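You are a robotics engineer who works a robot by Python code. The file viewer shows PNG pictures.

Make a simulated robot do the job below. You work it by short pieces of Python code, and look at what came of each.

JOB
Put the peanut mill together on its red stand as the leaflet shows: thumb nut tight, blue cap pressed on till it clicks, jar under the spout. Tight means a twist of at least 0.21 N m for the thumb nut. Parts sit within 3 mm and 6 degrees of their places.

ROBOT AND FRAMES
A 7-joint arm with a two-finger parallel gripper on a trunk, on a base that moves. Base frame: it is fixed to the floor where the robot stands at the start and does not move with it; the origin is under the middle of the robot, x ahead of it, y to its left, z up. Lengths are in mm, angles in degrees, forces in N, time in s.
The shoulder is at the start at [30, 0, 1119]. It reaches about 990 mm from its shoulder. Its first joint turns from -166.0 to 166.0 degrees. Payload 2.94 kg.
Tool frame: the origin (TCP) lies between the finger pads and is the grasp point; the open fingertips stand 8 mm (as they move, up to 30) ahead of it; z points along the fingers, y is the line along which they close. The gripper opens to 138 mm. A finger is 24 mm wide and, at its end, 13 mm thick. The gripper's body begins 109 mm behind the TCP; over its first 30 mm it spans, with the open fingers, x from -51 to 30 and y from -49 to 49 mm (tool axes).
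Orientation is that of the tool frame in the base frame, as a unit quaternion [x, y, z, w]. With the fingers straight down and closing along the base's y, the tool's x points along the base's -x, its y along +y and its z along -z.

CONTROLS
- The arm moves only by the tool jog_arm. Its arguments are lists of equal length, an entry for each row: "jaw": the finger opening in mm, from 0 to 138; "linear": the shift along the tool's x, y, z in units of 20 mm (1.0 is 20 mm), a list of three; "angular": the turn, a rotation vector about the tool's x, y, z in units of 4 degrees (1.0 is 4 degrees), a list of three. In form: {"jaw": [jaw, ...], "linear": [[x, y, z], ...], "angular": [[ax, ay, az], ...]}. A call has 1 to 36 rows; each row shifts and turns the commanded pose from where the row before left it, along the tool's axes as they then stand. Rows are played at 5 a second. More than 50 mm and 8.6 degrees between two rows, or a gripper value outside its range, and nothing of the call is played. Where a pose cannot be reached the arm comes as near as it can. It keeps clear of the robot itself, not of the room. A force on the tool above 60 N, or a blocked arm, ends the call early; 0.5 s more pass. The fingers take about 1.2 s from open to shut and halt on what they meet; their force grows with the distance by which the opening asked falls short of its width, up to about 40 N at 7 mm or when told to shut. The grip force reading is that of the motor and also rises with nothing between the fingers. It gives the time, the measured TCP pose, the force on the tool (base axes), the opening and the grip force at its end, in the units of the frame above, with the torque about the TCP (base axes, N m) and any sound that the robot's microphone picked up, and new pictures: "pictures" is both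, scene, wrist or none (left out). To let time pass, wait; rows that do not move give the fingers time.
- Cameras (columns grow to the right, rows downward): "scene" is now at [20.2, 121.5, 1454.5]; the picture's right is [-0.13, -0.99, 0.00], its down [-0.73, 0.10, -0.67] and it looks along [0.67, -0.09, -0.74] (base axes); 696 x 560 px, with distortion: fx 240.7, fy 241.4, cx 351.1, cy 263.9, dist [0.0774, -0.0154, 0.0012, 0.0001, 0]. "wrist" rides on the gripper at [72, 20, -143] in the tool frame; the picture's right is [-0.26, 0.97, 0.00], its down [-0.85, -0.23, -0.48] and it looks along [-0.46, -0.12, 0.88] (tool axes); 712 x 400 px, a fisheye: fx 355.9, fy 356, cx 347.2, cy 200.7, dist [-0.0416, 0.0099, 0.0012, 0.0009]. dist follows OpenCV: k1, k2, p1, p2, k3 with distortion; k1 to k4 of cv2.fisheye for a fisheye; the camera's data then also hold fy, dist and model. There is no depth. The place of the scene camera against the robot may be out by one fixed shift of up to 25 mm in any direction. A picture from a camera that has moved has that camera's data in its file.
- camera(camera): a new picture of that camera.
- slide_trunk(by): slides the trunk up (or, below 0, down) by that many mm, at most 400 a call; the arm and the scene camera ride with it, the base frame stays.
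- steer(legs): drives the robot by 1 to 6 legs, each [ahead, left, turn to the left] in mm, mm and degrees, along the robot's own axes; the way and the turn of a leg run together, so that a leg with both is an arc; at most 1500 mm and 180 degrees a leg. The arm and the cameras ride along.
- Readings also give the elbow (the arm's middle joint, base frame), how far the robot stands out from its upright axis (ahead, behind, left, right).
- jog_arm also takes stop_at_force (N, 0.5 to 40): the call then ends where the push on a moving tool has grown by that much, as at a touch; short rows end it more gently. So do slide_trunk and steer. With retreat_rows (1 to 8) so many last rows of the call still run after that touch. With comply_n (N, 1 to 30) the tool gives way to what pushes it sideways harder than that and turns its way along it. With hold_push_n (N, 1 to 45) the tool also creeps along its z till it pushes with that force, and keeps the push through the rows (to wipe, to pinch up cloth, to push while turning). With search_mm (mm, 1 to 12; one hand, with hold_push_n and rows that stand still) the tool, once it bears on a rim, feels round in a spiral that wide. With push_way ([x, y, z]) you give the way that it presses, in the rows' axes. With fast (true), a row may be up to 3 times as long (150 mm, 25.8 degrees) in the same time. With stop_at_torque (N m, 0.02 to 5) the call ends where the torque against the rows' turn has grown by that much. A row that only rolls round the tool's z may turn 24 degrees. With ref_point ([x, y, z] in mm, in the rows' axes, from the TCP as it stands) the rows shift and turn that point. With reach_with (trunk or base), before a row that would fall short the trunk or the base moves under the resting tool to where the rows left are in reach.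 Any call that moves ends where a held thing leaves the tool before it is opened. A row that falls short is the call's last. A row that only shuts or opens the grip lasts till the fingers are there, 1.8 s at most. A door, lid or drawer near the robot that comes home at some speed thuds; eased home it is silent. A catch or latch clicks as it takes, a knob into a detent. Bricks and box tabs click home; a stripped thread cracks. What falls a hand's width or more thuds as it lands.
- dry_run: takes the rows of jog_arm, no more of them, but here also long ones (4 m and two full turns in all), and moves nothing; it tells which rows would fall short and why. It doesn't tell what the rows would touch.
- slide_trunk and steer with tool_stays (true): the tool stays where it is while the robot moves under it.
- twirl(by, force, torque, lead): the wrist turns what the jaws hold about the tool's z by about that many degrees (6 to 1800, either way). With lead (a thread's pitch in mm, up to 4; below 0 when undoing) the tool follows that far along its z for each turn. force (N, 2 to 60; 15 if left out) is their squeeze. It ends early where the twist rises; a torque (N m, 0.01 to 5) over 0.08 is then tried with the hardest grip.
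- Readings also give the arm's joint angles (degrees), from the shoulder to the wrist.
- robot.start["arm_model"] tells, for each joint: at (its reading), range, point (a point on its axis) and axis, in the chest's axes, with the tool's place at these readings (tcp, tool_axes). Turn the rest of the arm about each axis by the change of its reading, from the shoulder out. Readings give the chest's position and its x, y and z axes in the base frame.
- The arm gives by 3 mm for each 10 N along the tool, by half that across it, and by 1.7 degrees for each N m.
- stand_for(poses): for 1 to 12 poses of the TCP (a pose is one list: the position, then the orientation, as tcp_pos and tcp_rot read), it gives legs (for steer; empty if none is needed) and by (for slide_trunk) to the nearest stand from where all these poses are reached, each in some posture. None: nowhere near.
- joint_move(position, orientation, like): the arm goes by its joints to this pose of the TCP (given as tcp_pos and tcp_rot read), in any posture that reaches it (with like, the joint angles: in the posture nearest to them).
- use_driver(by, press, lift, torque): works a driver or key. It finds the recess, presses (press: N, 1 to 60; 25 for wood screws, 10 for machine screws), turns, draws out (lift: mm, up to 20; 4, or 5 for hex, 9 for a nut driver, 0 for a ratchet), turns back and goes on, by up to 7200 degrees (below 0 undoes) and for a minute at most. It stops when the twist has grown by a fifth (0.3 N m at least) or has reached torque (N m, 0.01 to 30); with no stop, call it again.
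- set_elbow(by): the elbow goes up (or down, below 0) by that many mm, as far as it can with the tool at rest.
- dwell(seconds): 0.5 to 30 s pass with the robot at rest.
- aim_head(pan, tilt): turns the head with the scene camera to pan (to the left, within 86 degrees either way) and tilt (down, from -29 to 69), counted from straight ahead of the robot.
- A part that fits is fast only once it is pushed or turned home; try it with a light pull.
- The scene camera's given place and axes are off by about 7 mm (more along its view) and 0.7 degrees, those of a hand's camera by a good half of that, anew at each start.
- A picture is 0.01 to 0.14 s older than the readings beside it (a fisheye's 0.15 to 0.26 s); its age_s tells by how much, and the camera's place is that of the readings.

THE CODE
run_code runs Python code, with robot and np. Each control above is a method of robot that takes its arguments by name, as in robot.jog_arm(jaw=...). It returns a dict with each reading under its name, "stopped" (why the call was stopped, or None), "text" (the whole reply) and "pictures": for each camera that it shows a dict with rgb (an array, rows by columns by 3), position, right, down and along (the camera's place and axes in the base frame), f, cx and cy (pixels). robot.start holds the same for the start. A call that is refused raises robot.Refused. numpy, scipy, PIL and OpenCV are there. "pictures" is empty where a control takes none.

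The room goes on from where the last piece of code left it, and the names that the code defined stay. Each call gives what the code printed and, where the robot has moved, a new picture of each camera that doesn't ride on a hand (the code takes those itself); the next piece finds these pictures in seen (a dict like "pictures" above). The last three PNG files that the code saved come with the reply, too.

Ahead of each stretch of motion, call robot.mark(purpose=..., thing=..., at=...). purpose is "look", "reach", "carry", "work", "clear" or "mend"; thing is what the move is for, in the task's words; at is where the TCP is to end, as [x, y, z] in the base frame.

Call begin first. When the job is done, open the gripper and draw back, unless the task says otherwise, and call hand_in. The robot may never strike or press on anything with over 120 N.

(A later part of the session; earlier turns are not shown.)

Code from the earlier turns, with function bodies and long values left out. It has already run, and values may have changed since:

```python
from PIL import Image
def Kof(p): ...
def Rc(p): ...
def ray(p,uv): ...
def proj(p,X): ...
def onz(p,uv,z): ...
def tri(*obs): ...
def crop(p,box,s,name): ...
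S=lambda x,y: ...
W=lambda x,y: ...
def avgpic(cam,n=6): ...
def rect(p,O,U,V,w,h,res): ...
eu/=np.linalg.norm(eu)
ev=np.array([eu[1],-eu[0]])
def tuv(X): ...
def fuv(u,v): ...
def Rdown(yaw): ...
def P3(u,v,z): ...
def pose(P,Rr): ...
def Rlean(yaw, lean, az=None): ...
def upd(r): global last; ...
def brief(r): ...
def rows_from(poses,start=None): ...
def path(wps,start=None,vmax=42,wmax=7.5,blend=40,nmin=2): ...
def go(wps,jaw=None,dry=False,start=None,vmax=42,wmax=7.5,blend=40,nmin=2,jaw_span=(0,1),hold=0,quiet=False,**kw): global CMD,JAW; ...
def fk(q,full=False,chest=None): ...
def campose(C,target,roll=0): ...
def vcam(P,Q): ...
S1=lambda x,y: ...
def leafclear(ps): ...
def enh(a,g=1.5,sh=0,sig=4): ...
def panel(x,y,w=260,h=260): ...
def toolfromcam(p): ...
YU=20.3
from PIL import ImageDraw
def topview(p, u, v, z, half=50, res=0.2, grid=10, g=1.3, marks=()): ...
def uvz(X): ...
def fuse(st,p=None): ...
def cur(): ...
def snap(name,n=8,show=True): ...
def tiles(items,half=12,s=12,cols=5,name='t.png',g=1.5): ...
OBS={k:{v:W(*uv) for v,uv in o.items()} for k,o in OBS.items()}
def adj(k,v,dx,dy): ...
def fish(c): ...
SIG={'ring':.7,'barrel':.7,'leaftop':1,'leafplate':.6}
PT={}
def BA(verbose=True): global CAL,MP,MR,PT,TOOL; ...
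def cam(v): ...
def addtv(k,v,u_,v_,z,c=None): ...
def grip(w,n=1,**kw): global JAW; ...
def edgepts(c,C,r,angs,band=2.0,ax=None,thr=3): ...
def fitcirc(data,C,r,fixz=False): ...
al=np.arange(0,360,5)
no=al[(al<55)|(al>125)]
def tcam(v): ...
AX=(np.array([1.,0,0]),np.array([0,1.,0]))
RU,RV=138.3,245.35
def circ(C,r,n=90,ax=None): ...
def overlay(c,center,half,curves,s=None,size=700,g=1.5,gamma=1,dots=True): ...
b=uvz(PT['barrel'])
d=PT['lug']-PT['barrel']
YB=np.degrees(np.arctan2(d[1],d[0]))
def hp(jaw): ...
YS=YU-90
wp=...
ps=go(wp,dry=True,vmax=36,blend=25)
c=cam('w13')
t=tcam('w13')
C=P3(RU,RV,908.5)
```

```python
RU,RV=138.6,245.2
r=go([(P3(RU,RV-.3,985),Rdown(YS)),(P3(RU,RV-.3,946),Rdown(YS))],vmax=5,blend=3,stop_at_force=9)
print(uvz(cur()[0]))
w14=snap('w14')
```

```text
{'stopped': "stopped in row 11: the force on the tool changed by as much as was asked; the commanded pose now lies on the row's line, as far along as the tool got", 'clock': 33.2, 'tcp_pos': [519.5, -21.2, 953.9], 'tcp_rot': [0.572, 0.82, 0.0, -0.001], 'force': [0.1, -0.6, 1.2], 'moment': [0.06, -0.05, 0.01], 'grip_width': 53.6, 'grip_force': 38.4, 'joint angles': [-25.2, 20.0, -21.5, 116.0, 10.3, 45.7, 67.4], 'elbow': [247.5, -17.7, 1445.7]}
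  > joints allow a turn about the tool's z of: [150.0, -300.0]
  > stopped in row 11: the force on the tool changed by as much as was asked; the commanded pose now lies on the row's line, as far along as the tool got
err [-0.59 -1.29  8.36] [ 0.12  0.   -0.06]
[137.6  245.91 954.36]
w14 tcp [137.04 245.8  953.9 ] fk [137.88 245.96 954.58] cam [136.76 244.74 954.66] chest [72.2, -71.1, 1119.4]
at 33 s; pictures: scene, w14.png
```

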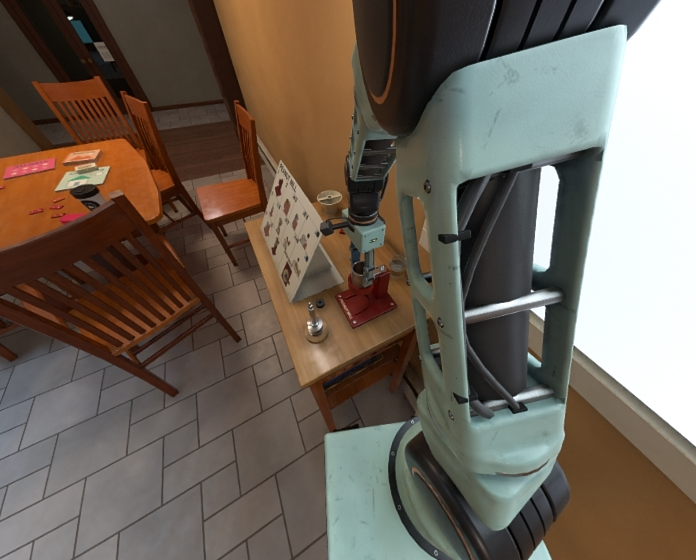

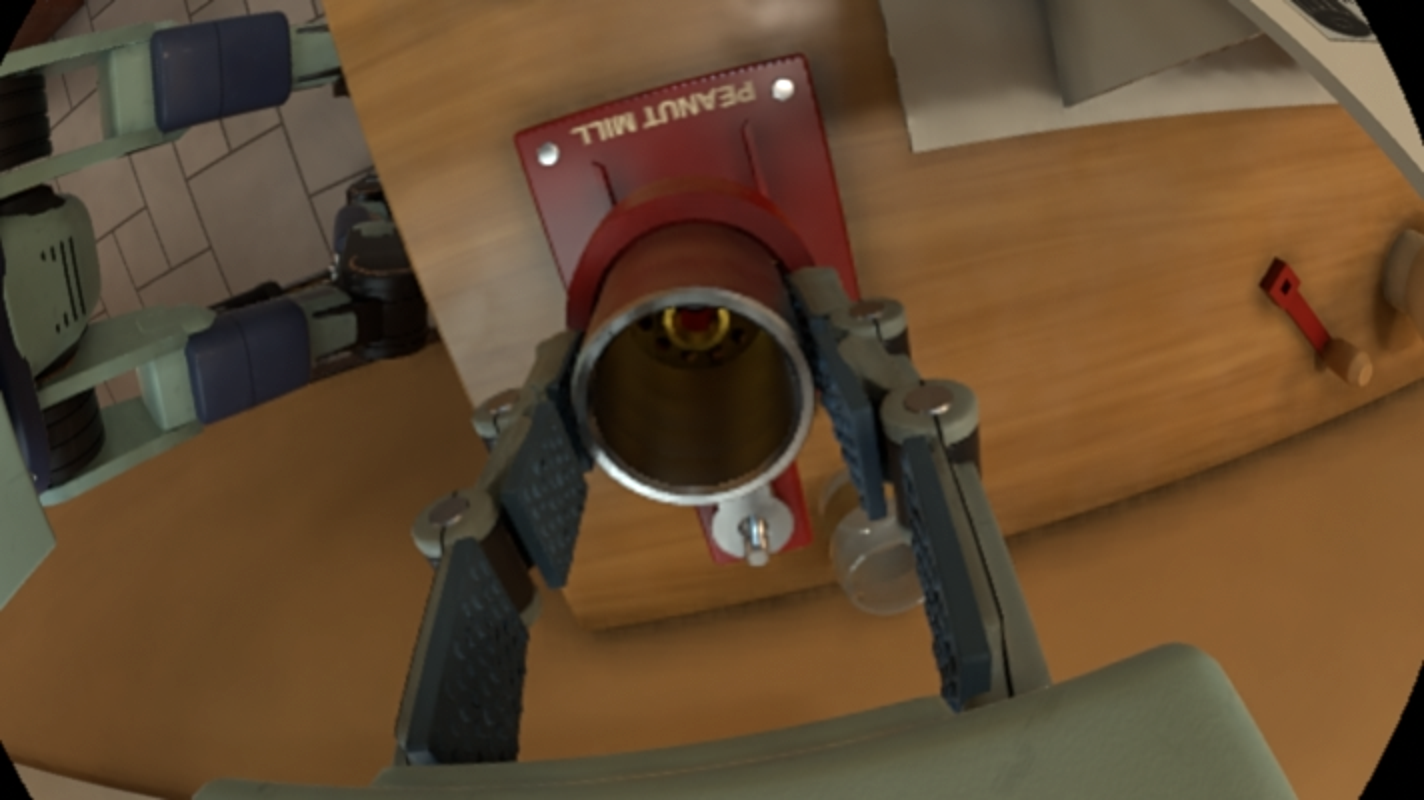

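```python
OBS['augtip']={v:W(*uv) for v,uv in dict(w3=(1083,15),w7=(1181,137),w8=(1292,173),w10=(1146,118)).items()};SIG['augtip']=.8
for k,uv in dict(scr1=(548,154),scr2=(783,89),leafplate=(912,153),crankhole=(1286,287),stud=(758,558)).items(): OBS[k]['w14']=W(*uv)
OBS['leaftop'].pop('w13')
BA();AT=PT['augtip']
t=tcam('w11')
for uv in [(1003,390),(1050,395),(956,395),(1003,368),(925,300),(963,305),(400,540),(358,550)]:
    d=ray(t,W(*uv));print(uv,t['position']+d*(13-t['position'][0])/d[0])
a=uvz(AT)
cv=[np.array([P3(a[0],a[1],z) for z in np.arange(777,a[2],10)]),circ(P3(a[0],a[1],797),36,40),circ(P3(a[0],a[1],777),36,40),circ(P3(a[0],a[1],845),22,40)]
Image.fromarray(np.vstack([np.hstack([overlay(cam(v),P3(a[0],a[1],870),h,cv,size=700,g=1.2,gamma=.8) for v,h in vv]) for vv in ((('w8',95),('w10',70)),(('w0',35),('w2',60)))])).save('b.png')
```

```text
w0 [ 0.93  0.96  0.14  0.03 -0.02  0.01] rms 0.35 []
w1 [ 0.12 -0.19  0.03  0.03  0.03  0.02] rms 0.31 []
w2 [-0.08  0.43 -0.13  0.08  0.06 -0.01] rms 0.41 []
w3 [-0.66  0.26  0.22  0.02 -0.04  0.02] rms 0.26 []
w4 [ 0.04 -0.58 -0.68 -0.07  0.05  0.08] rms 0.35 []
w5 [ 0.08 -0.15  1.02 -0.04 -0.02 -0.03] rms 0.46 []
w6 [ 0.15  0.1  -0.3   0.01  0.    0.01] rms 0.22 []
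w7 [ 1.22  0.25  0.18 -0.01 -0.09 -0.07] rms 0.39 [('augtip', array([0.8, 1. ]))]
w8 [-0.12 -0.12 -0.28 -0.02 -0.01 -0.01] rms 0.16 []
w10 [ 0.14 -0.1  -0.41 -0.03 -0.01  0.08] rms 0.41 []
w11 [-0.64  0.38  0.58  0.15  0.09 -0.03] rms 0.25 []
w12 [-0.03 -0.23 -0.39 -0.04 -0.    0.01] rms 0.11 []
w13 [-0.5  -0.42  1.46 -0.04 -0.1  -0.05] rms 0.46 []
w14 [ 0.4   0.22 -0.58  0.02  0.1   0.02] rms 0.27 []
f [-0.19 -0.06] f [ 0.11 -0.18] f [-0.56  0.06] f [1.32 0.47] f [ 0.6  -0.49] f [-0.62  0.21] f [0.16 0.28] f [0.66 0.3 ] 
scr1 [ 86.81 197.11 791.62] [0.39 0.36 0.75]
scr2 [190.61 197.2  791.67] [0.36 0.32 0.73]
scr3 [ 86.03 331.06 791.65] [0.41 0.44 0.77]
scr4 [190.23 331.52 791.67] [0.57 0.49 0.77]
nut [195.98 129.74 797.36] [0.4  0.36 0.77]
stud [138.54 315.69 932.  ] [0.38 0.38 0.79]
plate [314.09 288.32 780.51] [0.62 0.31 1.56]
hub [314.04 288.43 795.52] [0.64 0.31 1.57]
leafplate [243.9  239.07 781.04] [0.36 0.32 0.91]
crankhole [482.87 351.85 790.33] [0.88 0.47 1.11]
lug [387.17 372.25 799.3 ] [0.87 0.44 1.41]
barrel [322.02 395.53 839.2 ] [0.62 0.43 0.99]
ring [138.51 245.63 907.11] [0.56 0.57 1.22]
leaftop [ 244.61  199.17 1042.71] [1.07 0.67 1.46]
augtip [113.67  85.63 936.74] [0.51 1.73 2.08]
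mount [-0.51 -1.32  0.51  0.28  0.25  0.44  0.1  -0.38  0.59] sd [0.42 0.29 0.58 0.08 0.07 0.08 0.53 0.15 0.23]
(1003, 390) [ 13.    53.39 -50.5 ]
(1050, 395) [ 13.    59.63 -55.38]
(956, 395) [ 13.    45.95 -48.39]
(1003, 368) [ 13.    56.12 -43.95]
(925, 300) [13.   52.82 -9.53]
(963, 305) [ 13.    58.95 -16.26]
(400, 540) [ 13.   -49.82 -53.16]
(358, 550) [ 13.   -59.23 -53.75]
at 33 s; pictures: b.png
```

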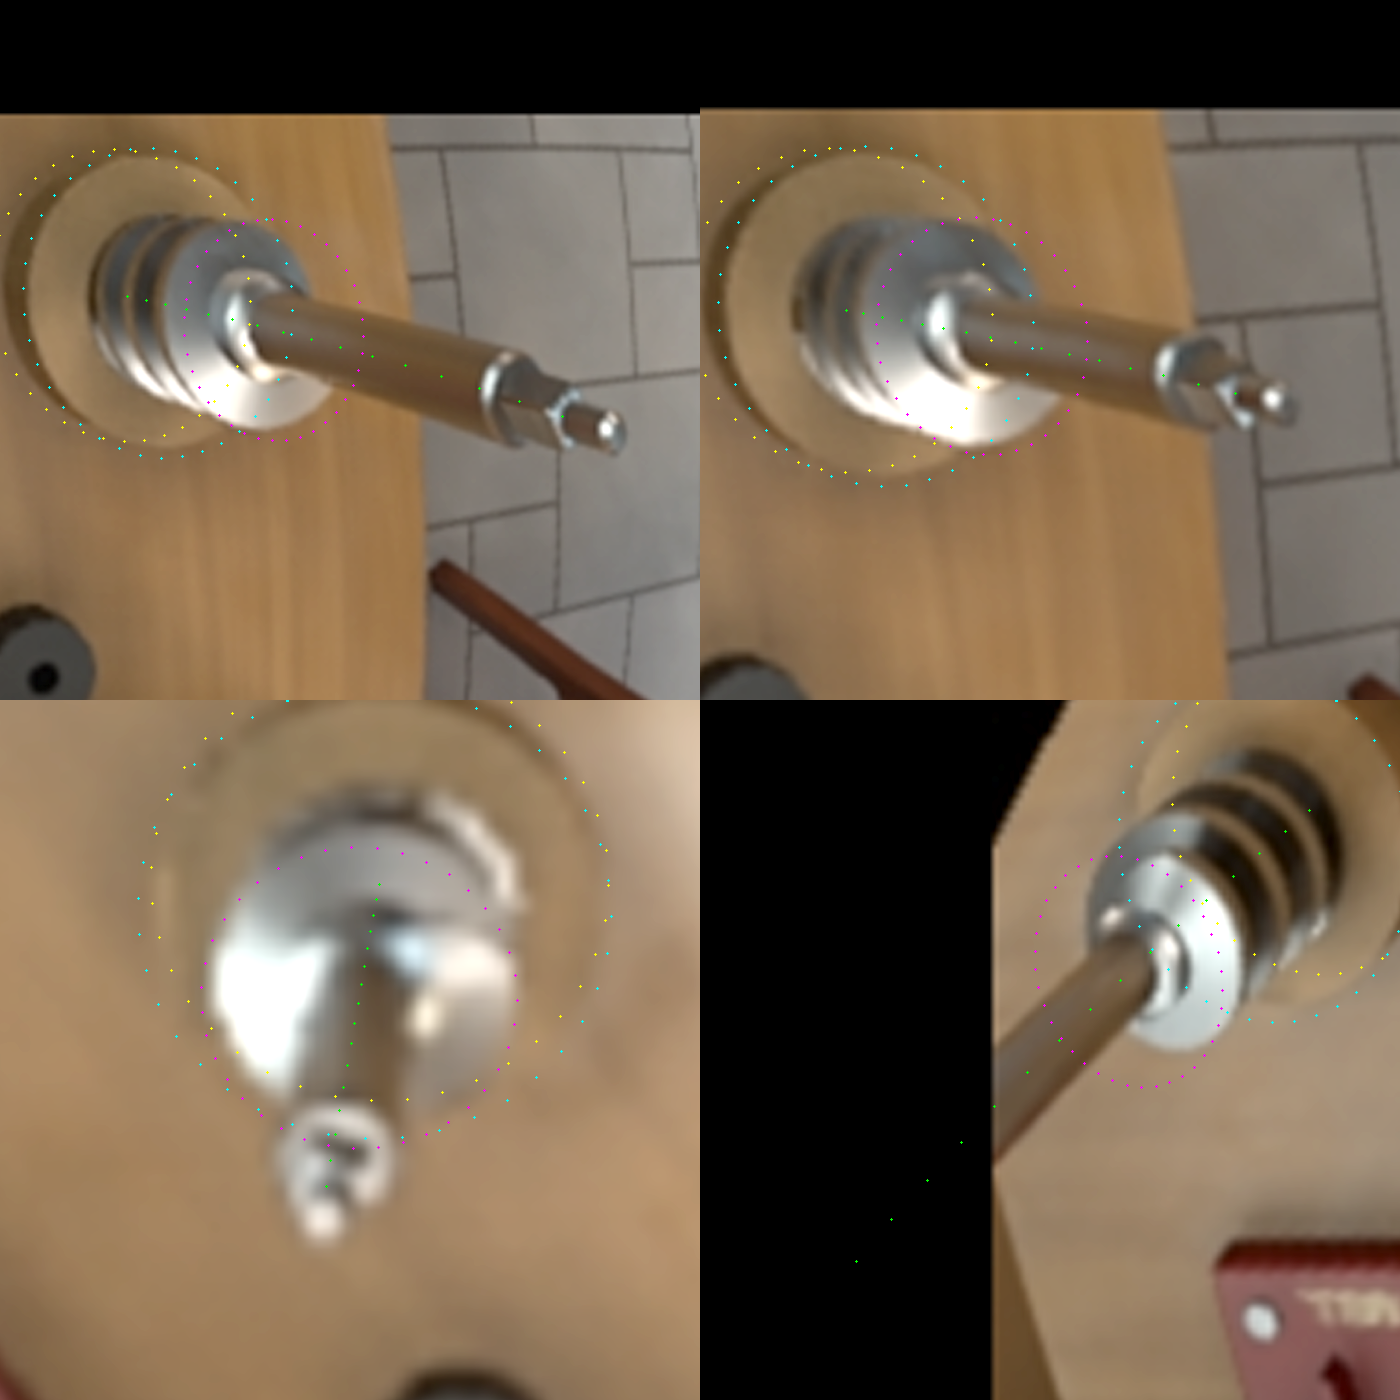

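```python
robot.mark(purpose='clear',thing='steel barrel with lug',at=P3(RU,RV,1005).tolist())
grip(66)
robot.mark(purpose='reach',thing='thumb nut',at=P3(184,129.7,814).tolist())
wp=[(P3(RU-1,RV,1012),Rdown(YS)),(P3(168,140,1008),Rdown(YS)),(P3(174,130,950),Rdown(YS)),(P3(178,129.7,856),Rdown(YS))]
HP=hp(52);ps=go(wp,dry=True,vmax=34,blend=18);print(leafclear(ps));print([uvz(p_[0]).round() for p_ in ps[:6]])
go(wp,jaw=57,jaw_span=(.3,.6),vmax=34,blend=18)
w15=snap('w15');c=cam('w15')
Image.fromarray(np.hstack([topview(c,190,130,797.4,35,.1,marks=[(196,129.7,13.3)]),topview(c,130,100,795,50,1/7.,marks=[(113.7,85.6,35)])[:700,:700]])).save('b.png')
```

```text
{'stopped': None, 'clock': 33.8, 'tcp_pos': [520.7, -18.9, 953.6], 'tcp_rot': [0.572, 0.82, 0.0, -0.001], 'force': [-0.5, 0.2, 0.0], 'moment': [0.0, 0.01, 0.0], 'grip_width': 66.1, 'grip_force': 0.0, 'joint angles': [-25.3, 20.0, -21.5, 116.0, 10.3, 45.7, 67.5], 'elbow': [244.9, -20.0, 1448.8]}
  > mean force: [0.13, 0.03, 0.21]
  > joints allow a turn about the tool's z of: [150.0, -300.0]
12 rows: every row is in reach
[63.23 62.79 58.07 43.55 35.77 34.67 29.83 23.08 16.61 12.19 11.94 10.64]
[array([138., 245., 963.]), array([138., 245., 986.]), array([ 140.,  237., 1009.]), array([ 148.,  208., 1011.]), array([ 157.,  177., 1009.]), array([ 166.,  148., 1006.])]
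{'stopped': None, 'clock': 36.6, 'tcp_pos': [517.5, 102.0, 855.0], 'tcp_rot': [0.57, 0.822, -0.001, 0.001], 'force': [1.3, -0.2, 0.3], 'moment': [-0.03, 0.0, 0.0], 'grip_width': 57.3, 'grip_force': 0.1, 'joint angles': [-33.5, 34.2, -13.2, 113.0, 13.0, 34.2, 81.1], 'elbow': [296.1, 47.0, 1399.6]}
  > joints allow a turn about the tool's z of: [130.0, -320.0]
err [-0.75 -0.41 -0.49] [-0.12 -0.03  0.27]
w15 tcp [177.9  129.56 855.  ] fk [176.79 129.95 855.77] cam [176.82 129.39 854.91] chest [72.2, -71.2, 1119.5]
at 37 s; pictures: scene, w15.png, b.png
```

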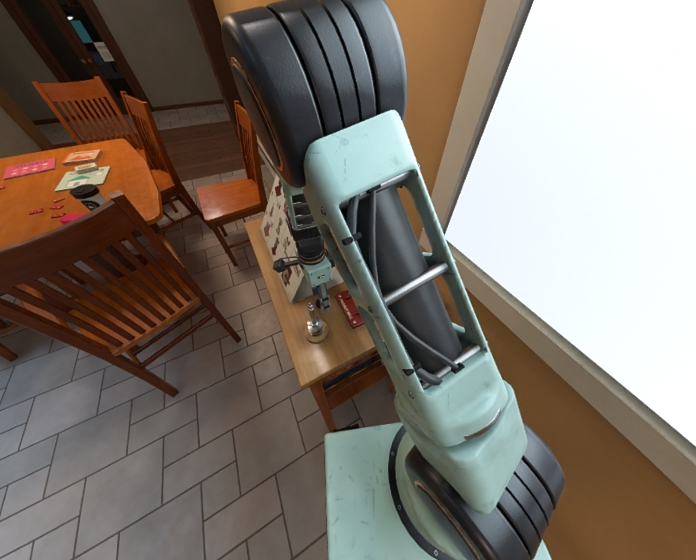

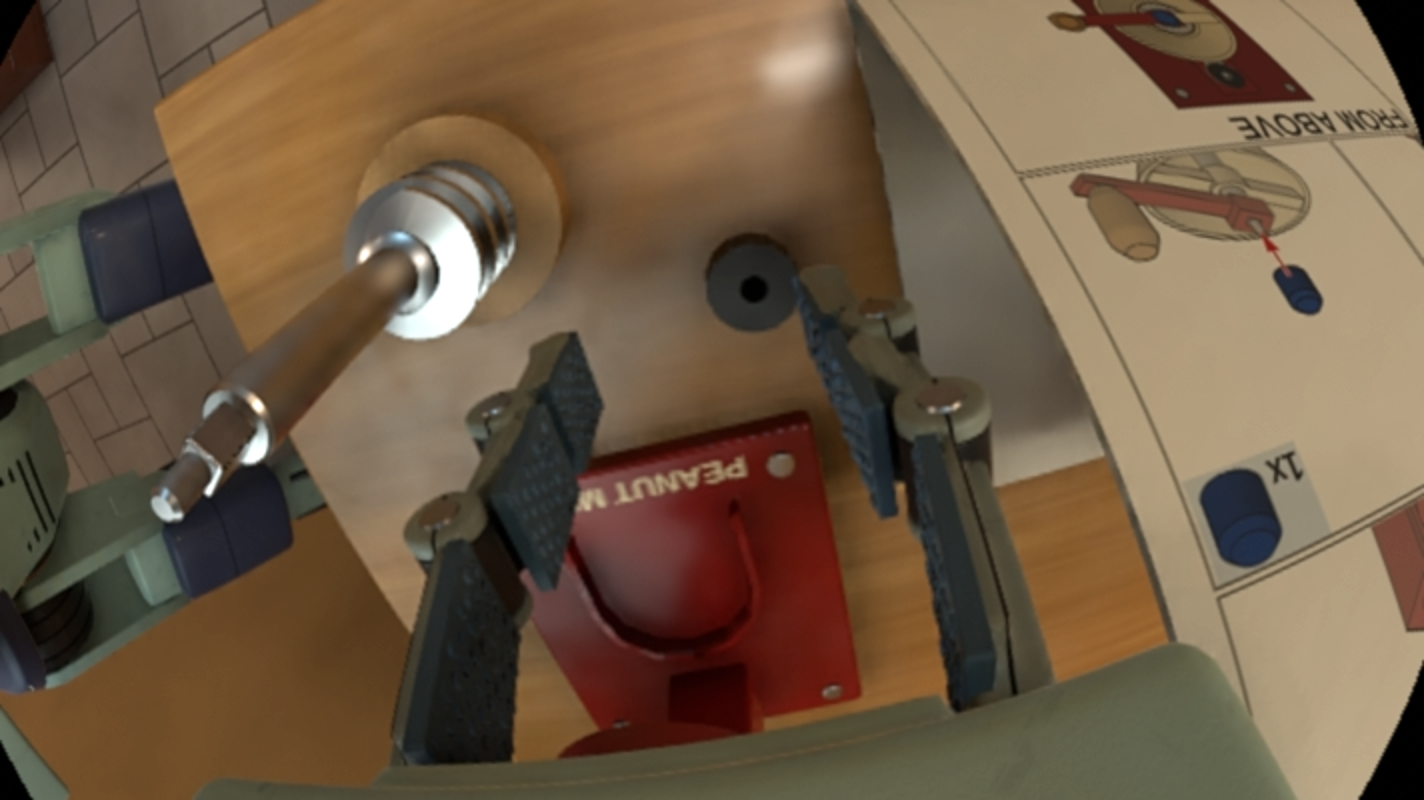

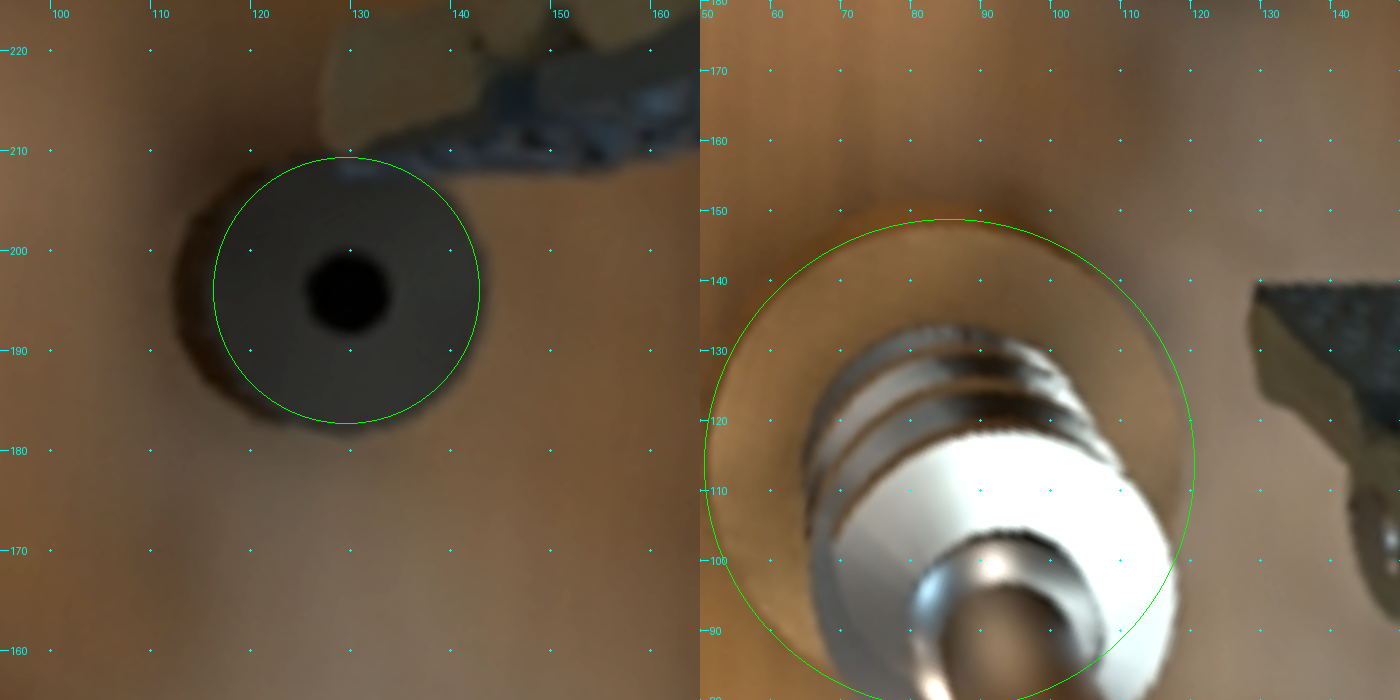

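```python
for k,uv in dict(scr2=(781,465),scr4=(832,692),augtip=(166,507)).items(): OBS[k]['w15']=W(*uv)
addtv('nut','w15',195.7,129.8,797.4,c)
go([(P3(184.7,129.8,836),Rdown(YS)),(P3(184.7,129.8,813.5),Rdown(YS))],vmax=14,blend=6)
J=[49,41,35,31,20];r=upd(robot.jog_arm(jaw=J,linear=[[0,0,0]]*5,angular=[[0,0,0]]*5));JAW=20;brief(r)
w16=snap('w16');t=tcam('w16')
def tview(t,x,y,z,half=25,res=.1,marks=(),g=1.5):
    a=enh(rect(t,[x+half,y-half,z],[0,1,0],[-1,0,0],2*half,2*half,res),g);im=Image.fromarray(a);d=ImageDraw.Draw(im)
    for i in range(int(np.ceil((x-half)/5))*5,int(x+half)+1,5):
        d.text((2,(x+half-i)/res-5),str(i),fill='cyan')
        for j in range(int(np.ceil((y-half)/5))*5,int(y+half)+1,5):
            X_=(j-y+half)/res;Y_=(x+half-i)/res;d.point([(X_,Y_),(X_+1,Y_),(X_,Y_+1),(X_-1,Y_),(X_,Y_-1)],fill='cyan');d.text((X_-4,2),str(j),fill='cyan')
    for mx,my,mr in marks:
        X_=(my-y+half)/res;Y_=(x+half-mx)/res;rr=mr/res;d.ellipse([X_-rr,Y_-rr,X_+rr,Y_+rr],outline='lime')
    return np.array(im)
z=cur()[0][2]-797.4
e=edgepts(t,np.array([0,0,z]),4.2,al,ax=AX,band=3);print(z,fitcirc([(t,e)],np.array([0,0,z]),4.2,True))
Image.fromarray(tview(t,0,0,z,25,.07,[(0,0,14),(0,0,4.2)],2)).save('b.png')
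```

```text
{'stopped': None, 'clock': 37.9, 'tcp_pos': [524.7, 104.2, 813.3], 'tcp_rot': [0.573, 0.82, -0.001, 0.001], 'force': [0.2, -0.3, 0.5], 'moment': [-0.02, 0.02, 0.01], 'grip_width': 57.3, 'grip_force': 0.1, 'joint angles': [-32.1, 40.4, -11.6, 111.1, 14.8, 30.0, 80.2], 'elbow': [320.5, 60.6, 1374.1]}
  > joints allow a turn about the tool's z of: [130.0, -320.0]
err [ 0.02 -0.08 -0.37] [-0.17  0.01 -0.19]
{'stopped': None, 'clock': 39.7, 'tcp_pos': [524.7, 104.2, 813.3], 'tcp_rot': [0.573, 0.82, -0.001, 0.001], 'force': [0.2, 0.3, -0.4], 'moment': [-0.01, -0.02, -0.01], 'grip_width': 26.7, 'grip_force': 31.0, 'joint angles': [-32.1, 40.4, -11.6, 111.1, 14.8, 29.9, 80.2], 'elbow': [320.5, 60.6, 1374.1]}
  > mean force: [0.12, 0.1, -0.08]
  > joints allow a turn about the tool's z of: [130.0, -320.0]
w16 tcp [185.42 130.   813.3 ] fk [184.79 129.99 813.11] cam [186.89 128.45 812.75] chest [72.2, -71.2, 1119.5]
15.776342479343498 (array([-1.6 , -0.21, 15.78]), np.float64(4.200741905393485), np.float64(0.04454593216828462))
at 40 s; pictures: scene, w16.png, b.png
```

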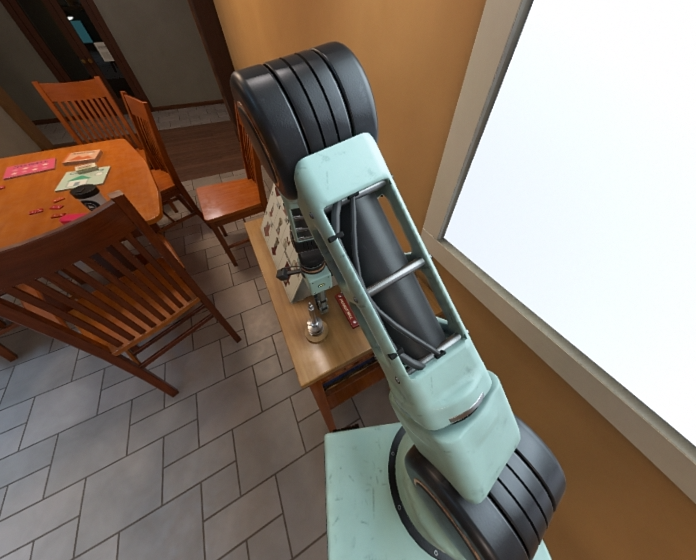

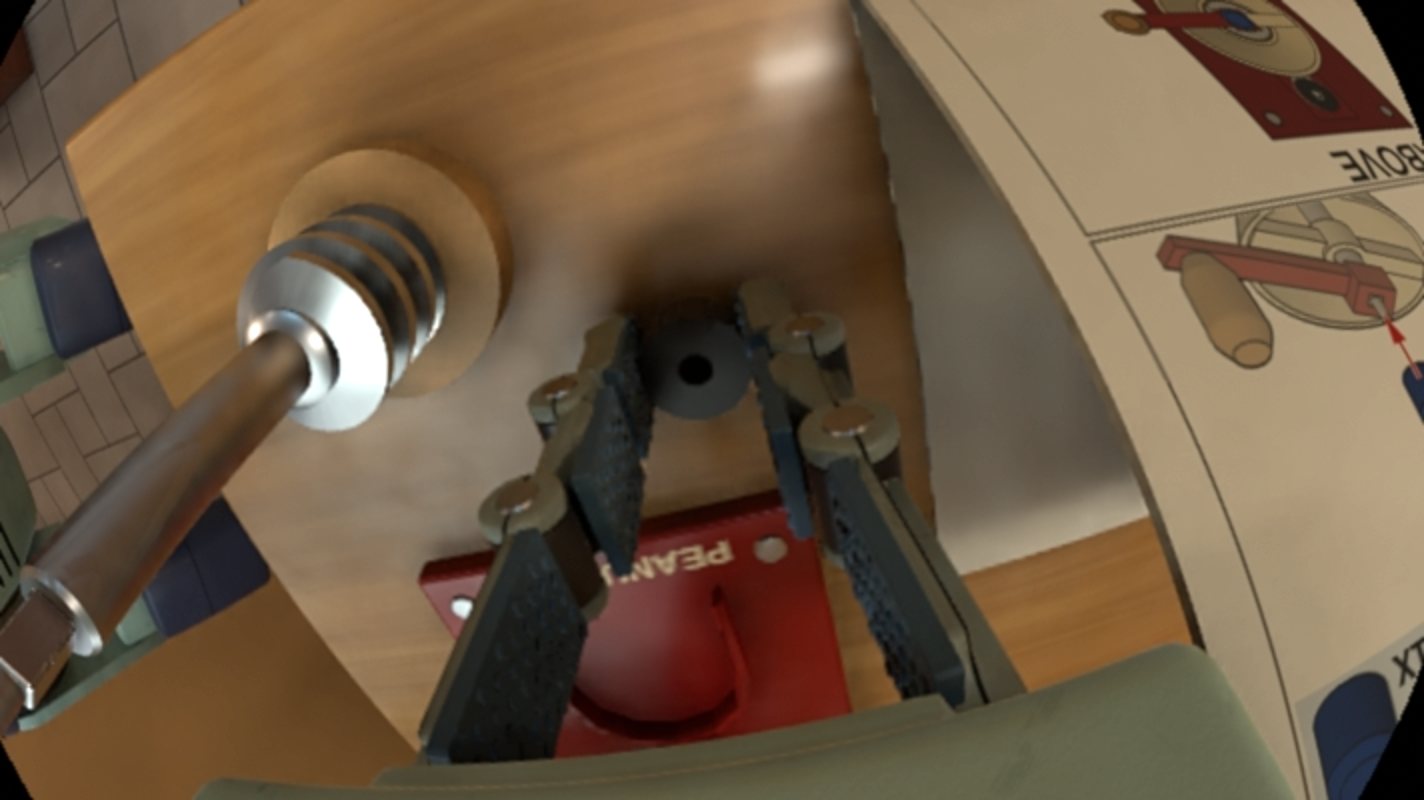

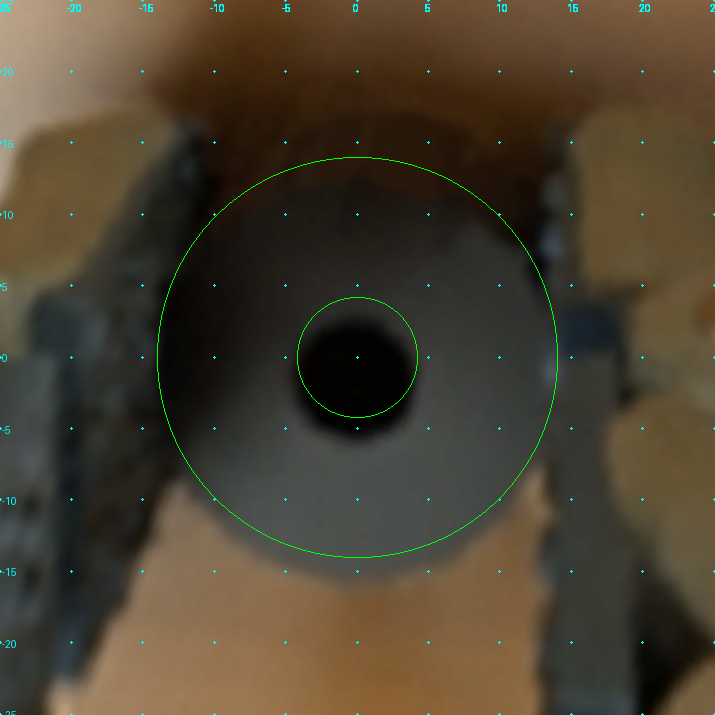

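```python
for k,uv in dict(scr2=(771,549)).items(): OBS[k]['w16']=W(*uv)
BA(False);print({k:uvz(PT[k]) for k in('stud','nut','augtip')},uvz(cam('w16')['P']))
SU,SV,SZ=uvz(PT['stud'])
NOFF=np.array([-1.4,-.1,0])
def tcpfor(X,Q,off): return np.array(X)-Q.apply(off)
Q=Rdown(YU)
wp=[(P3(178,130,850),Rdown(YS)),(P3(172,132,1000),Rdown(YS)),(P3(150,200,1025),Rdown(YS+35)),(P3(SU,SV-12,1022),Q),(tcpfor(P3(SU,SV,1010),Q,NOFF),Q),(tcpfor(P3(SU,SV,992),Q,NOFF),Q)]
HP=hp(22);ps=go(wp,dry=True,vmax=36,blend=22);print(leafclear(ps))
robot.mark(purpose='carry',thing='thumb nut',at=P3(SU,SV,962).tolist())
JAW=17
go(wp,vmax=36,blend=22)
w17=snap('w17');c=cam('w17');t=tcam('w17')
e=edgepts(t,np.array([0,0,z]),4.2,al,ax=AX,band=3);print(z,fitcirc([(t,e)],np.array([0,0,z]),4.2,True))
Image.fromarray(np.hstack([topview(c,SU,SV,915.6,35,.1,marks=[(SU,SV,13.3),(SU,SV,4.7)]),topview(c,RU,RV,955.5,35,.1,marks=[(RU,RV,27)])])).save('b.png')
```

```text
mount [-0.39 -1.29  0.42  0.26  0.25  0.44  0.13 -0.36  0.63] sd [0.39 0.28 0.54 0.08 0.07 0.08 0.52 0.15 0.22]
{'stud': array([138.49, 315.68, 932.1 ]), 'nut': array([195.89, 129.79, 797.61]), 'augtip': array([113.41,  85.81, 937.27])} [185.51 129.49 812.97]
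20 rows: every row is in reach
[ 13.03  16.58  19.06  20.41  34.14  45.16  47.67  49.    51.99  56.52  61.4   66.    71.2   77.8   86.07  95.81 106.86 114.98 110.58 105.57]
{'stopped': None, 'clock': 44.1, 'tcp_pos': [544.8, -88.0, 991.0], 'tcp_rot': [-0.175, 0.985, 0.0, 0.001], 'force': [0.1, -0.1, -1.1], 'moment': [-0.01, -0.03, 0.01], 'grip_width': 26.7, 'grip_force': 39.0, 'joint angles': [-7.0, 18.4, -10.8, 109.8, 4.4, 52.1, -26.1], 'elbow': [249.1, -60.9, 1450.8]}
  > joints allow a turn about the tool's z of: [250.0, -200.0]
err [ 0.33 -1.08 -1.15] [ 0.06 -0.1  -0.16]
w17 tcp [137.59 317.23 991.  ] fk [136.74 316.43 990.77] cam [135.96 316.75 991.17] chest [72.1, -71.2, 1119.5]
15.776342479343498 (array([-1.77, -0.19, 15.78]), np.float64(4.1215775300389295), np.float64(0.08618192989276885))
at 44 s; pictures: scene, w17.png, b.png
```

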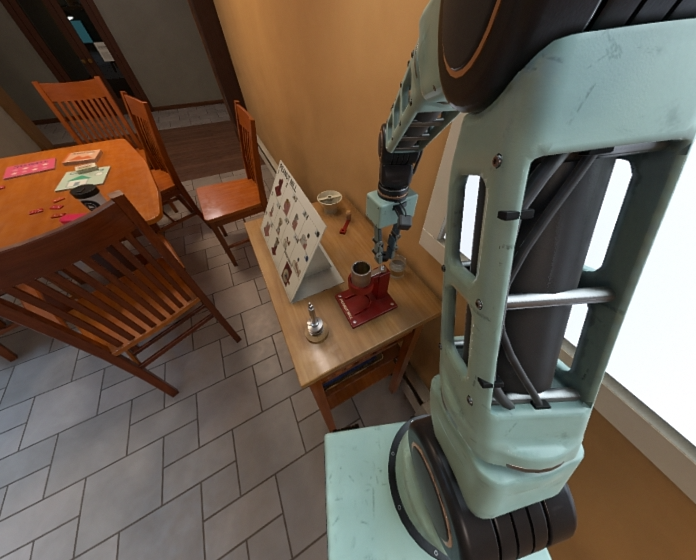

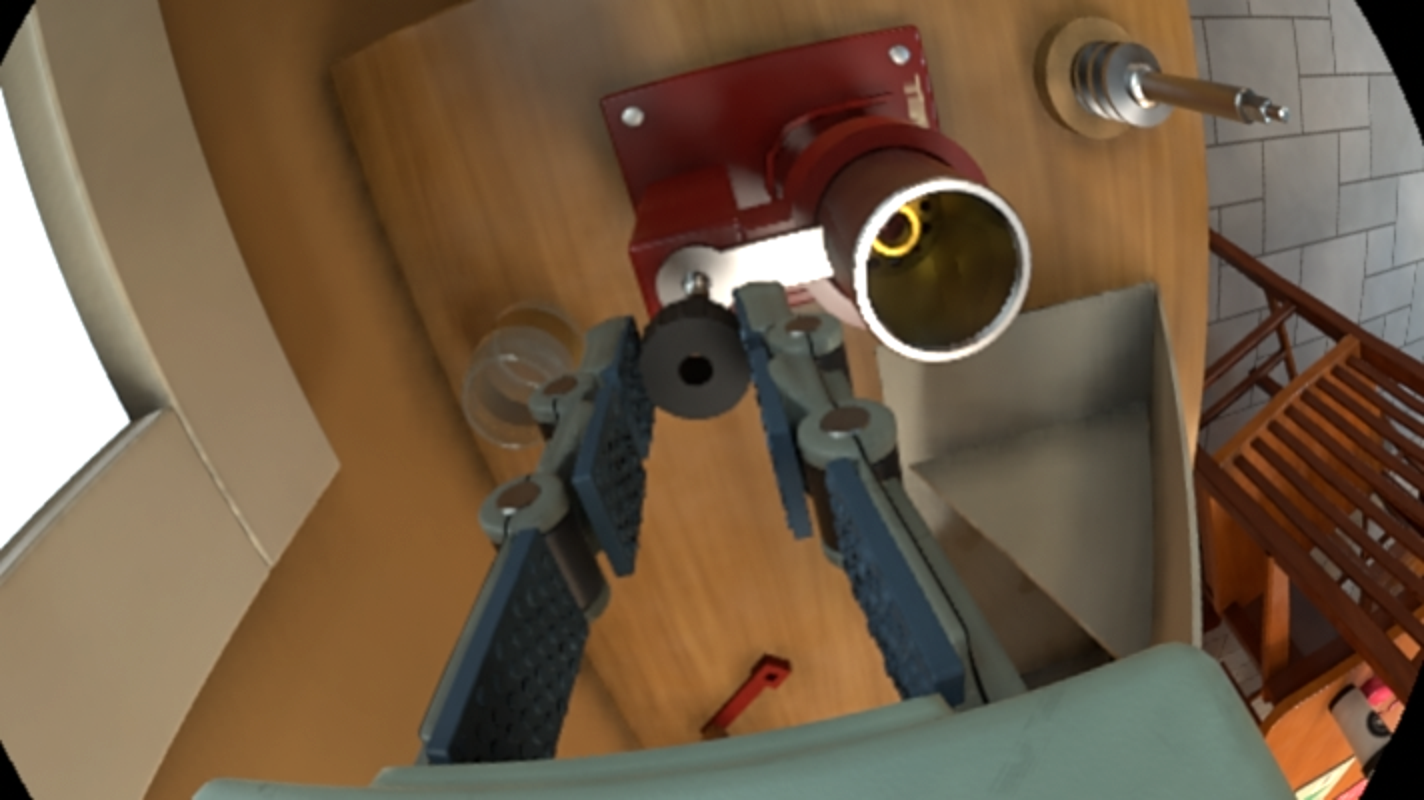

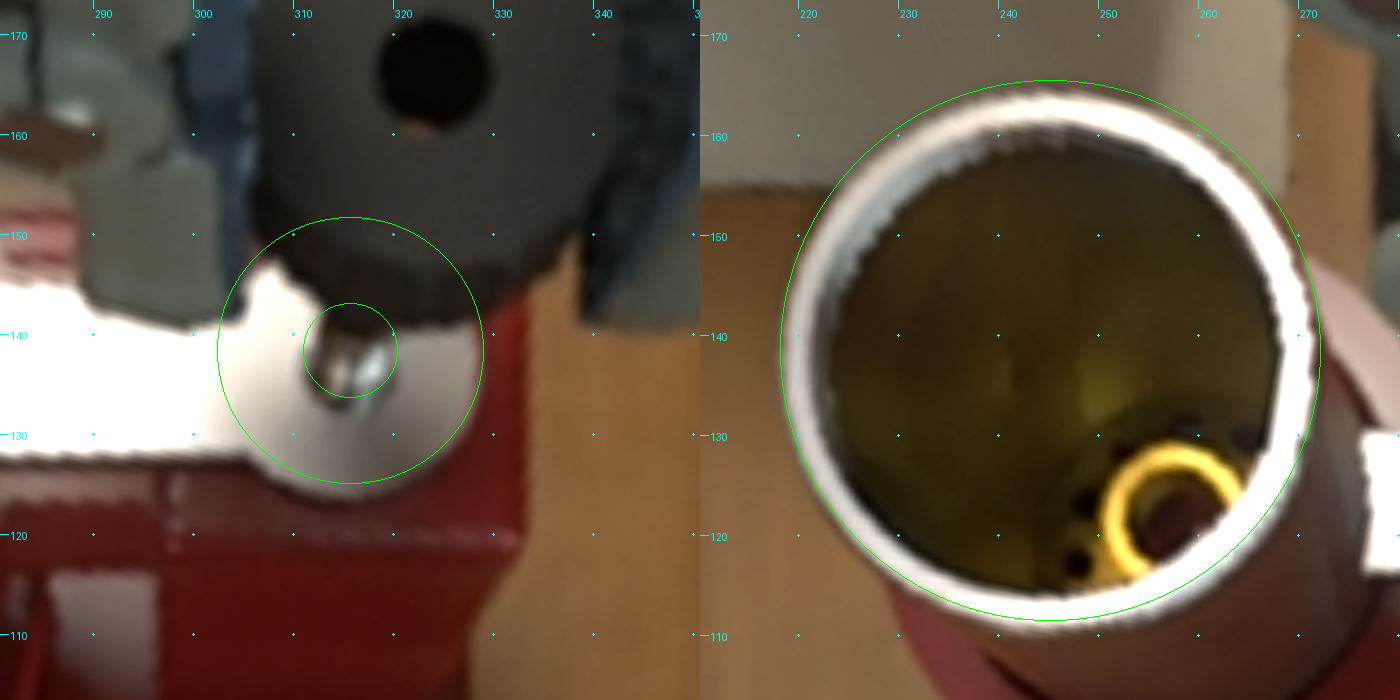

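```python
for k,uv in dict(scr1=(899,55),scr3=(632,116),augtip=(1282,115),crankhole=(773,677)).items(): OBS[k]['w17']=W(*uv)
BA(False);c=cam('w17');print(uvz(c['P']),uvz(cur()[0]),uvz(PT['stud']),np.degrees((c['Q']*Rdown(YU).inv()).as_rotvec()))
NOFF=np.array([-1.6,-.1,0])
nutb=c['P']+c['Q'].apply(NOFF+[0,0,36]);d=PT['stud']-nutb;d[2]=0;print('shift',d@np.r_[eu,0],d@np.r_[ev,0])
P,Q=cur()
r=go([(P+d+[0,0,-12],Rdown(YU)),(P+d+[0,0,-42],Rdown(YU))],vmax=4,blend=3,stop_at_force=5)
print(uvz(cur()[0]))
w18=snap('w18')
```

```text
mount [-0.42 -1.37  0.43  0.26  0.27  0.45  0.12 -0.37  0.62] sd [0.38 0.28 0.54 0.08 0.07 0.07 0.52 0.15 0.22]
[136.66 316.34 991.85] [137.02 316.7  990.85] [138.52 315.73 931.99] [ 0.15  0.05 -0.36]
shift 0.25457018127226644 -0.614596086835557
{'stopped': "stopped in row 12: the force on the tool changed by as much as was asked; the commanded pose now lies on the row's line, as far along as the tool got", 'clock': 46.9, 'tcp_pos': [542.3, -87.0, 957.1], 'tcp_rot': [-0.177, 0.984, 0.0, 0.001], 'force': [0.5, 0.2, 1.2], 'moment': [-0.03, -0.02, -0.02], 'grip_width': 26.4, 'grip_force': 39.1, 'joint angles': [-6.5, 21.5, -10.1, 111.8, 5.1, 47.0, -26.9], 'elbow': [263.1, -58.4, 1441.3]}
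  > joints allow a turn about the tool's z of: [250.0, -200.0]
  > stopped in row 12: the force on the tool changed by as much as was asked; the commanded pose now lies on the row's line, as far along as the tool got
err [-0.87  0.42  8.  ] [ 0.03 -0.11  0.17]
[136.61 315.39 956.85]
w18 tcp [135.6  315.43 957.1 ] fk [137.11 315.37 956.72] cam [137.75 315.   956.29] chest [72.1, -71.1, 1119.4]
at 47 s; pictures: scene, w18.png
```

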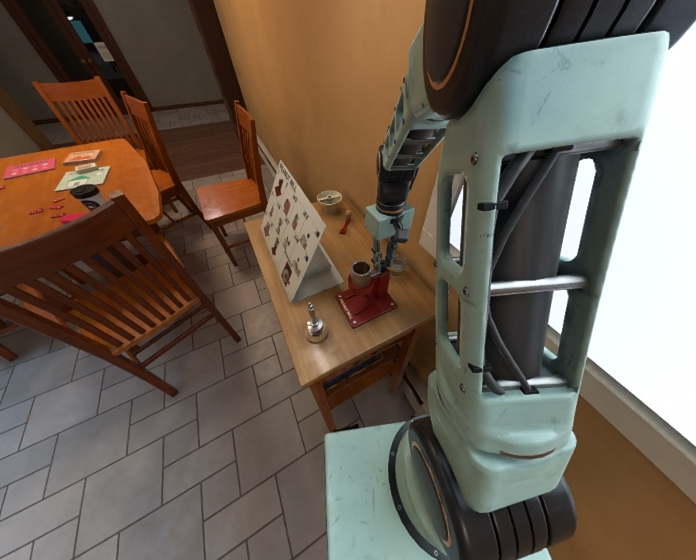

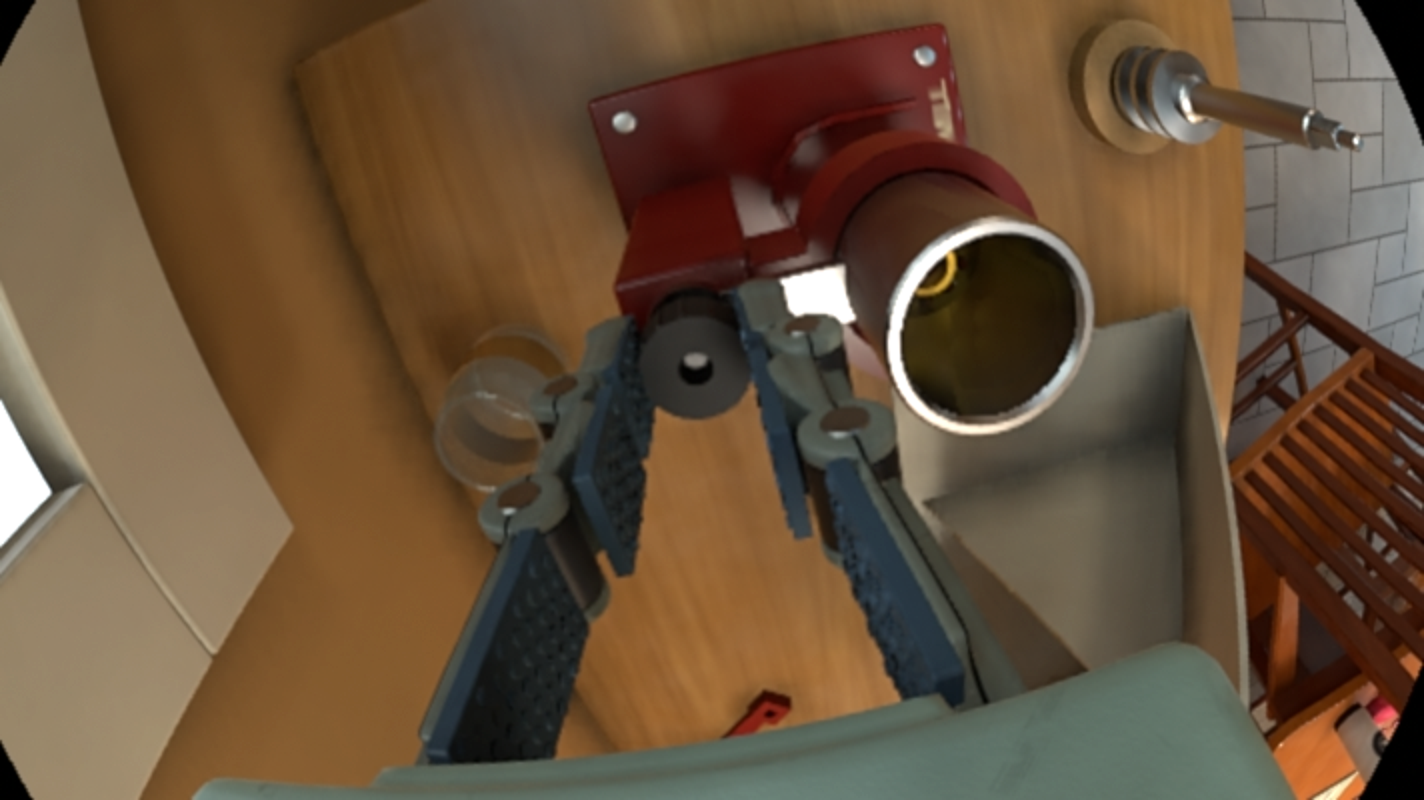

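```python
robot.mark(purpose='work',thing='thumb nut',at=P3(SU,SV,952).tolist())
n=14
try:
    r=upd(robot.jog_arm(jaw=[JAW]*n,linear=[[0,0,0]]*n,angular=[[0,0,a/4] for a in [8]+[16]*(n-2)+[8]],ref_point=[-1.6,-.1,25],hold_push_n=4,stop_at_torque=0.25));brief(r)
    print(uvz(cur()[0]));w19=snap('w19')
except robot.Refused as e: print(e)
```

```text
{'stopped': None, 'clock': 50.1, 'tcp_pos': [546.1, -86.3, 956.4], 'tcp_rot': [0.998, -0.066, 0.0, 0.0], 'force': [-2.1, 0.7, 5.3], 'moment': [-0.02, 0.07, 0.02], 'grip_width': 26.4, 'grip_force': 37.4, 'joint angles': [-40.5, 32.1, -53.7, 111.2, 32.4, 53.3, 158.1], 'elbow': [279.3, 40.8, 1414.5]}
  > joints allow a turn about the tool's z of: [40.0, -360.0]
[139.28 315.91 955.7 ]
w19 tcp [139.4  316.09 956.4 ] fk [139.22 315.83 955.35] cam [139.7  314.51 955.63] chest [71.6, -71.0, 1119.6]
at 50 s; pictures: scene, w19.png
```

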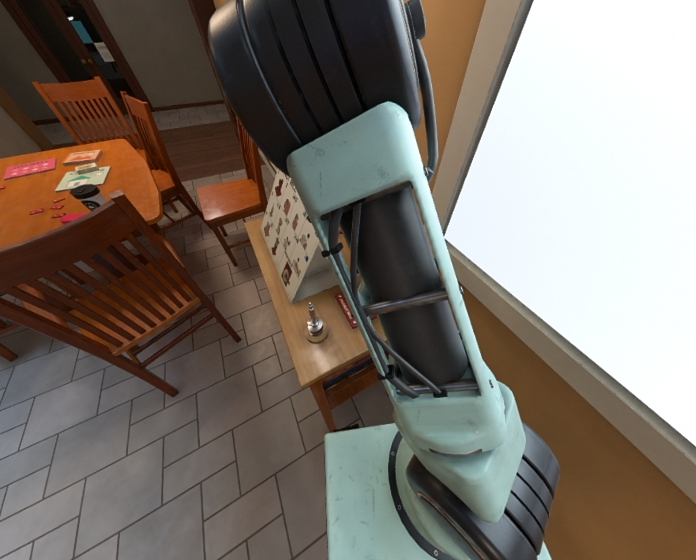

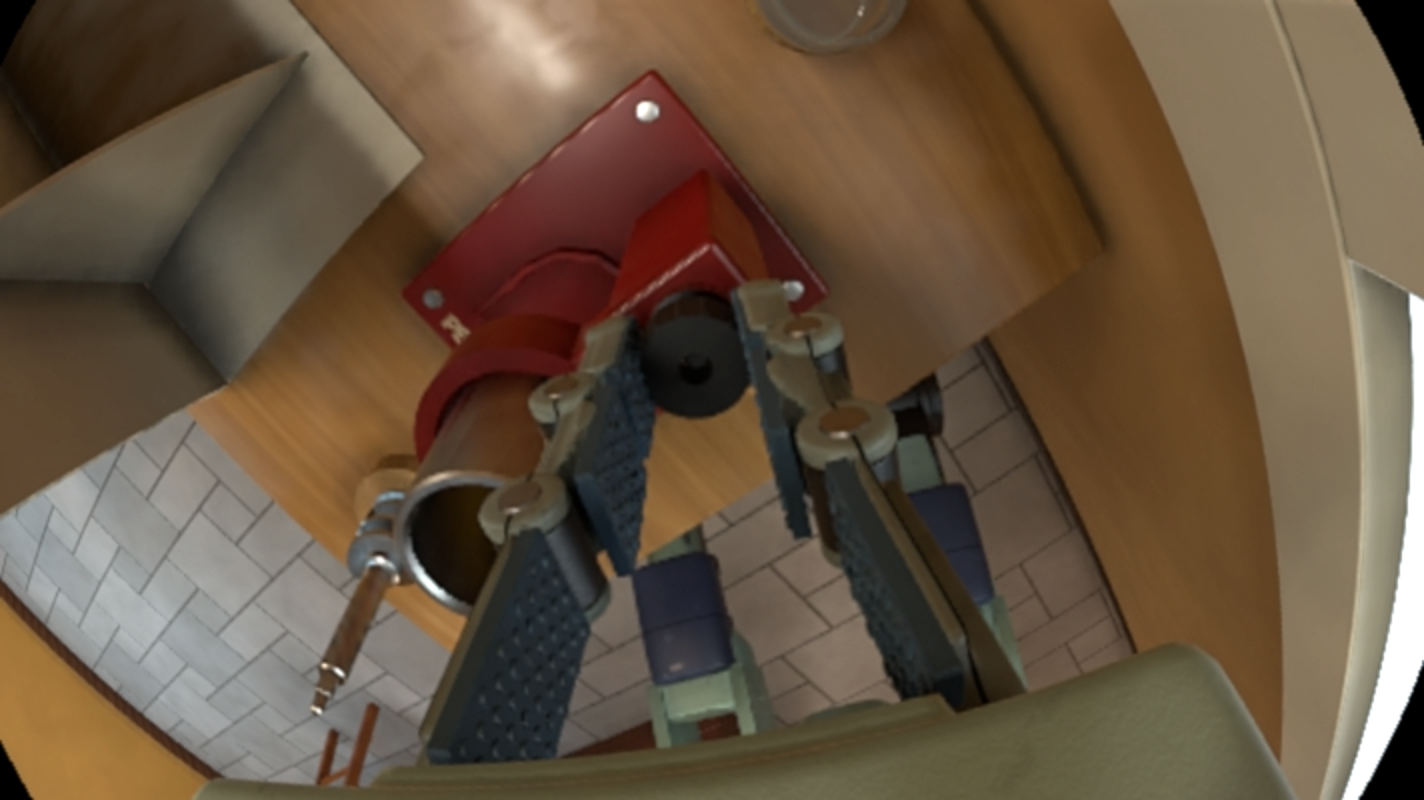

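```python
for k,uv in dict(scr4=(647,111),scr2=(433,298),leafplate=(425,157),augtip=(317,711)).items(): OBS[k]['w19']=W(*uv)
for k,uv in dict(scr1=(924,56),scr3=(624,122),augtip=(1356,143),crankhole=(772,713)).items(): OBS[k]['w18']=W(*uv)
BA(False);print({k:uvz(PT[k]) for k in('stud','ring','augtip')},uvz(cam('w18')['P']),uvz(cam('w19')['P']))
SU,SV,SZ=uvz(PT['stud'])
P,Q=cur();d=P3(SU,SV,P[2])-P;print(d,Q.inv().apply(d))
# first row opens, second centres the tool on the nut, the rest roll back
an=[0,-8,-18]+[-23.5]*7+[-12,-5.5]
r=upd(robot.jog_arm(jaw=[35]*len(an),linear=[[0,0,0],[-1.3/20,0,0]]+[[0,0,0]]*(len(an)-2),angular=[[0,0,a/4] for a in an]));JAW=35;brief(r)
print(uvz(cur()[0]));w20=snap('w20');t=tcam('w20');c=cam('w20')
for zz in(939,940,941):
    z=c['P'][2]-zz;e=edgepts(t,np.array([0,0,z]),14,np.arange(120,240,4),ax=AX,band=2);print(z,fitcirc([(t,e)],np.array([0,0,z]),14,True))
Image.fromarray(tview(t,0,0,c['P'][2]-940,25,.07,[(0,0,14),(0,0,4.2)],2)).save('b.png')
```

```text
mount [-0.78 -1.33  0.84  0.3   0.24  0.39 -0.03 -0.4   0.47] sd [0.37 0.27 0.52 0.07 0.06 0.07 0.52 0.15 0.22]
{'stud': array([138.74, 315.82, 931.75]), 'ring': array([138.65, 245.8 , 906.81]), 'augtip': array([113.64,  86.08, 936.83])} [136.84 315.39 956.21] [138.9  315.29 955.75]
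[-0.54 -0.1   0.  ] [-0.52  0.17  0.  ]
{'stopped': None, 'clock': 53.7, 'tcp_pos': [545.3, -86.3, 954.1], 'tcp_rot': [-0.177, 0.984, 0.001, -0.002], 'force': [0.0, -0.1, 0.4], 'moment': [0.01, -0.01, 0.0], 'grip_width': 35.2, 'grip_force': 0.0, 'joint angles': [-3.4, 22.1, -6.4, 111.1, 3.4, 47.2, -25.3], 'elbow': [268.2, -65.4, 1440.9]}
  > joints allow a turn about the tool's z of: [250.0, -200.0]
[139.28 315.76 954.26]
w20 tcp [138.65 315.81 954.1 ] fk [139.59 315.73 954.34] cam [139.35 315.68 953.47] chest [72.1, -71.1, 1119.5]
15.062623116186387 (array([ 0.31,  0.45, 13.8 ]), np.float64(14.129469132476592), np.float64(0.08513151376869565))
14.062623116186387 (array([ 0.83,  0.54, 14.06]), np.float64(14.104055756226508), np.float64(0.0798241969908613))
13.062623116186387 (array([ 1.23,  0.67, 11.86]), np.float64(13.965918250958179), np.float64(0.07310517349090606))
at 54 s; pictures: scene, w20.png, b.png
```

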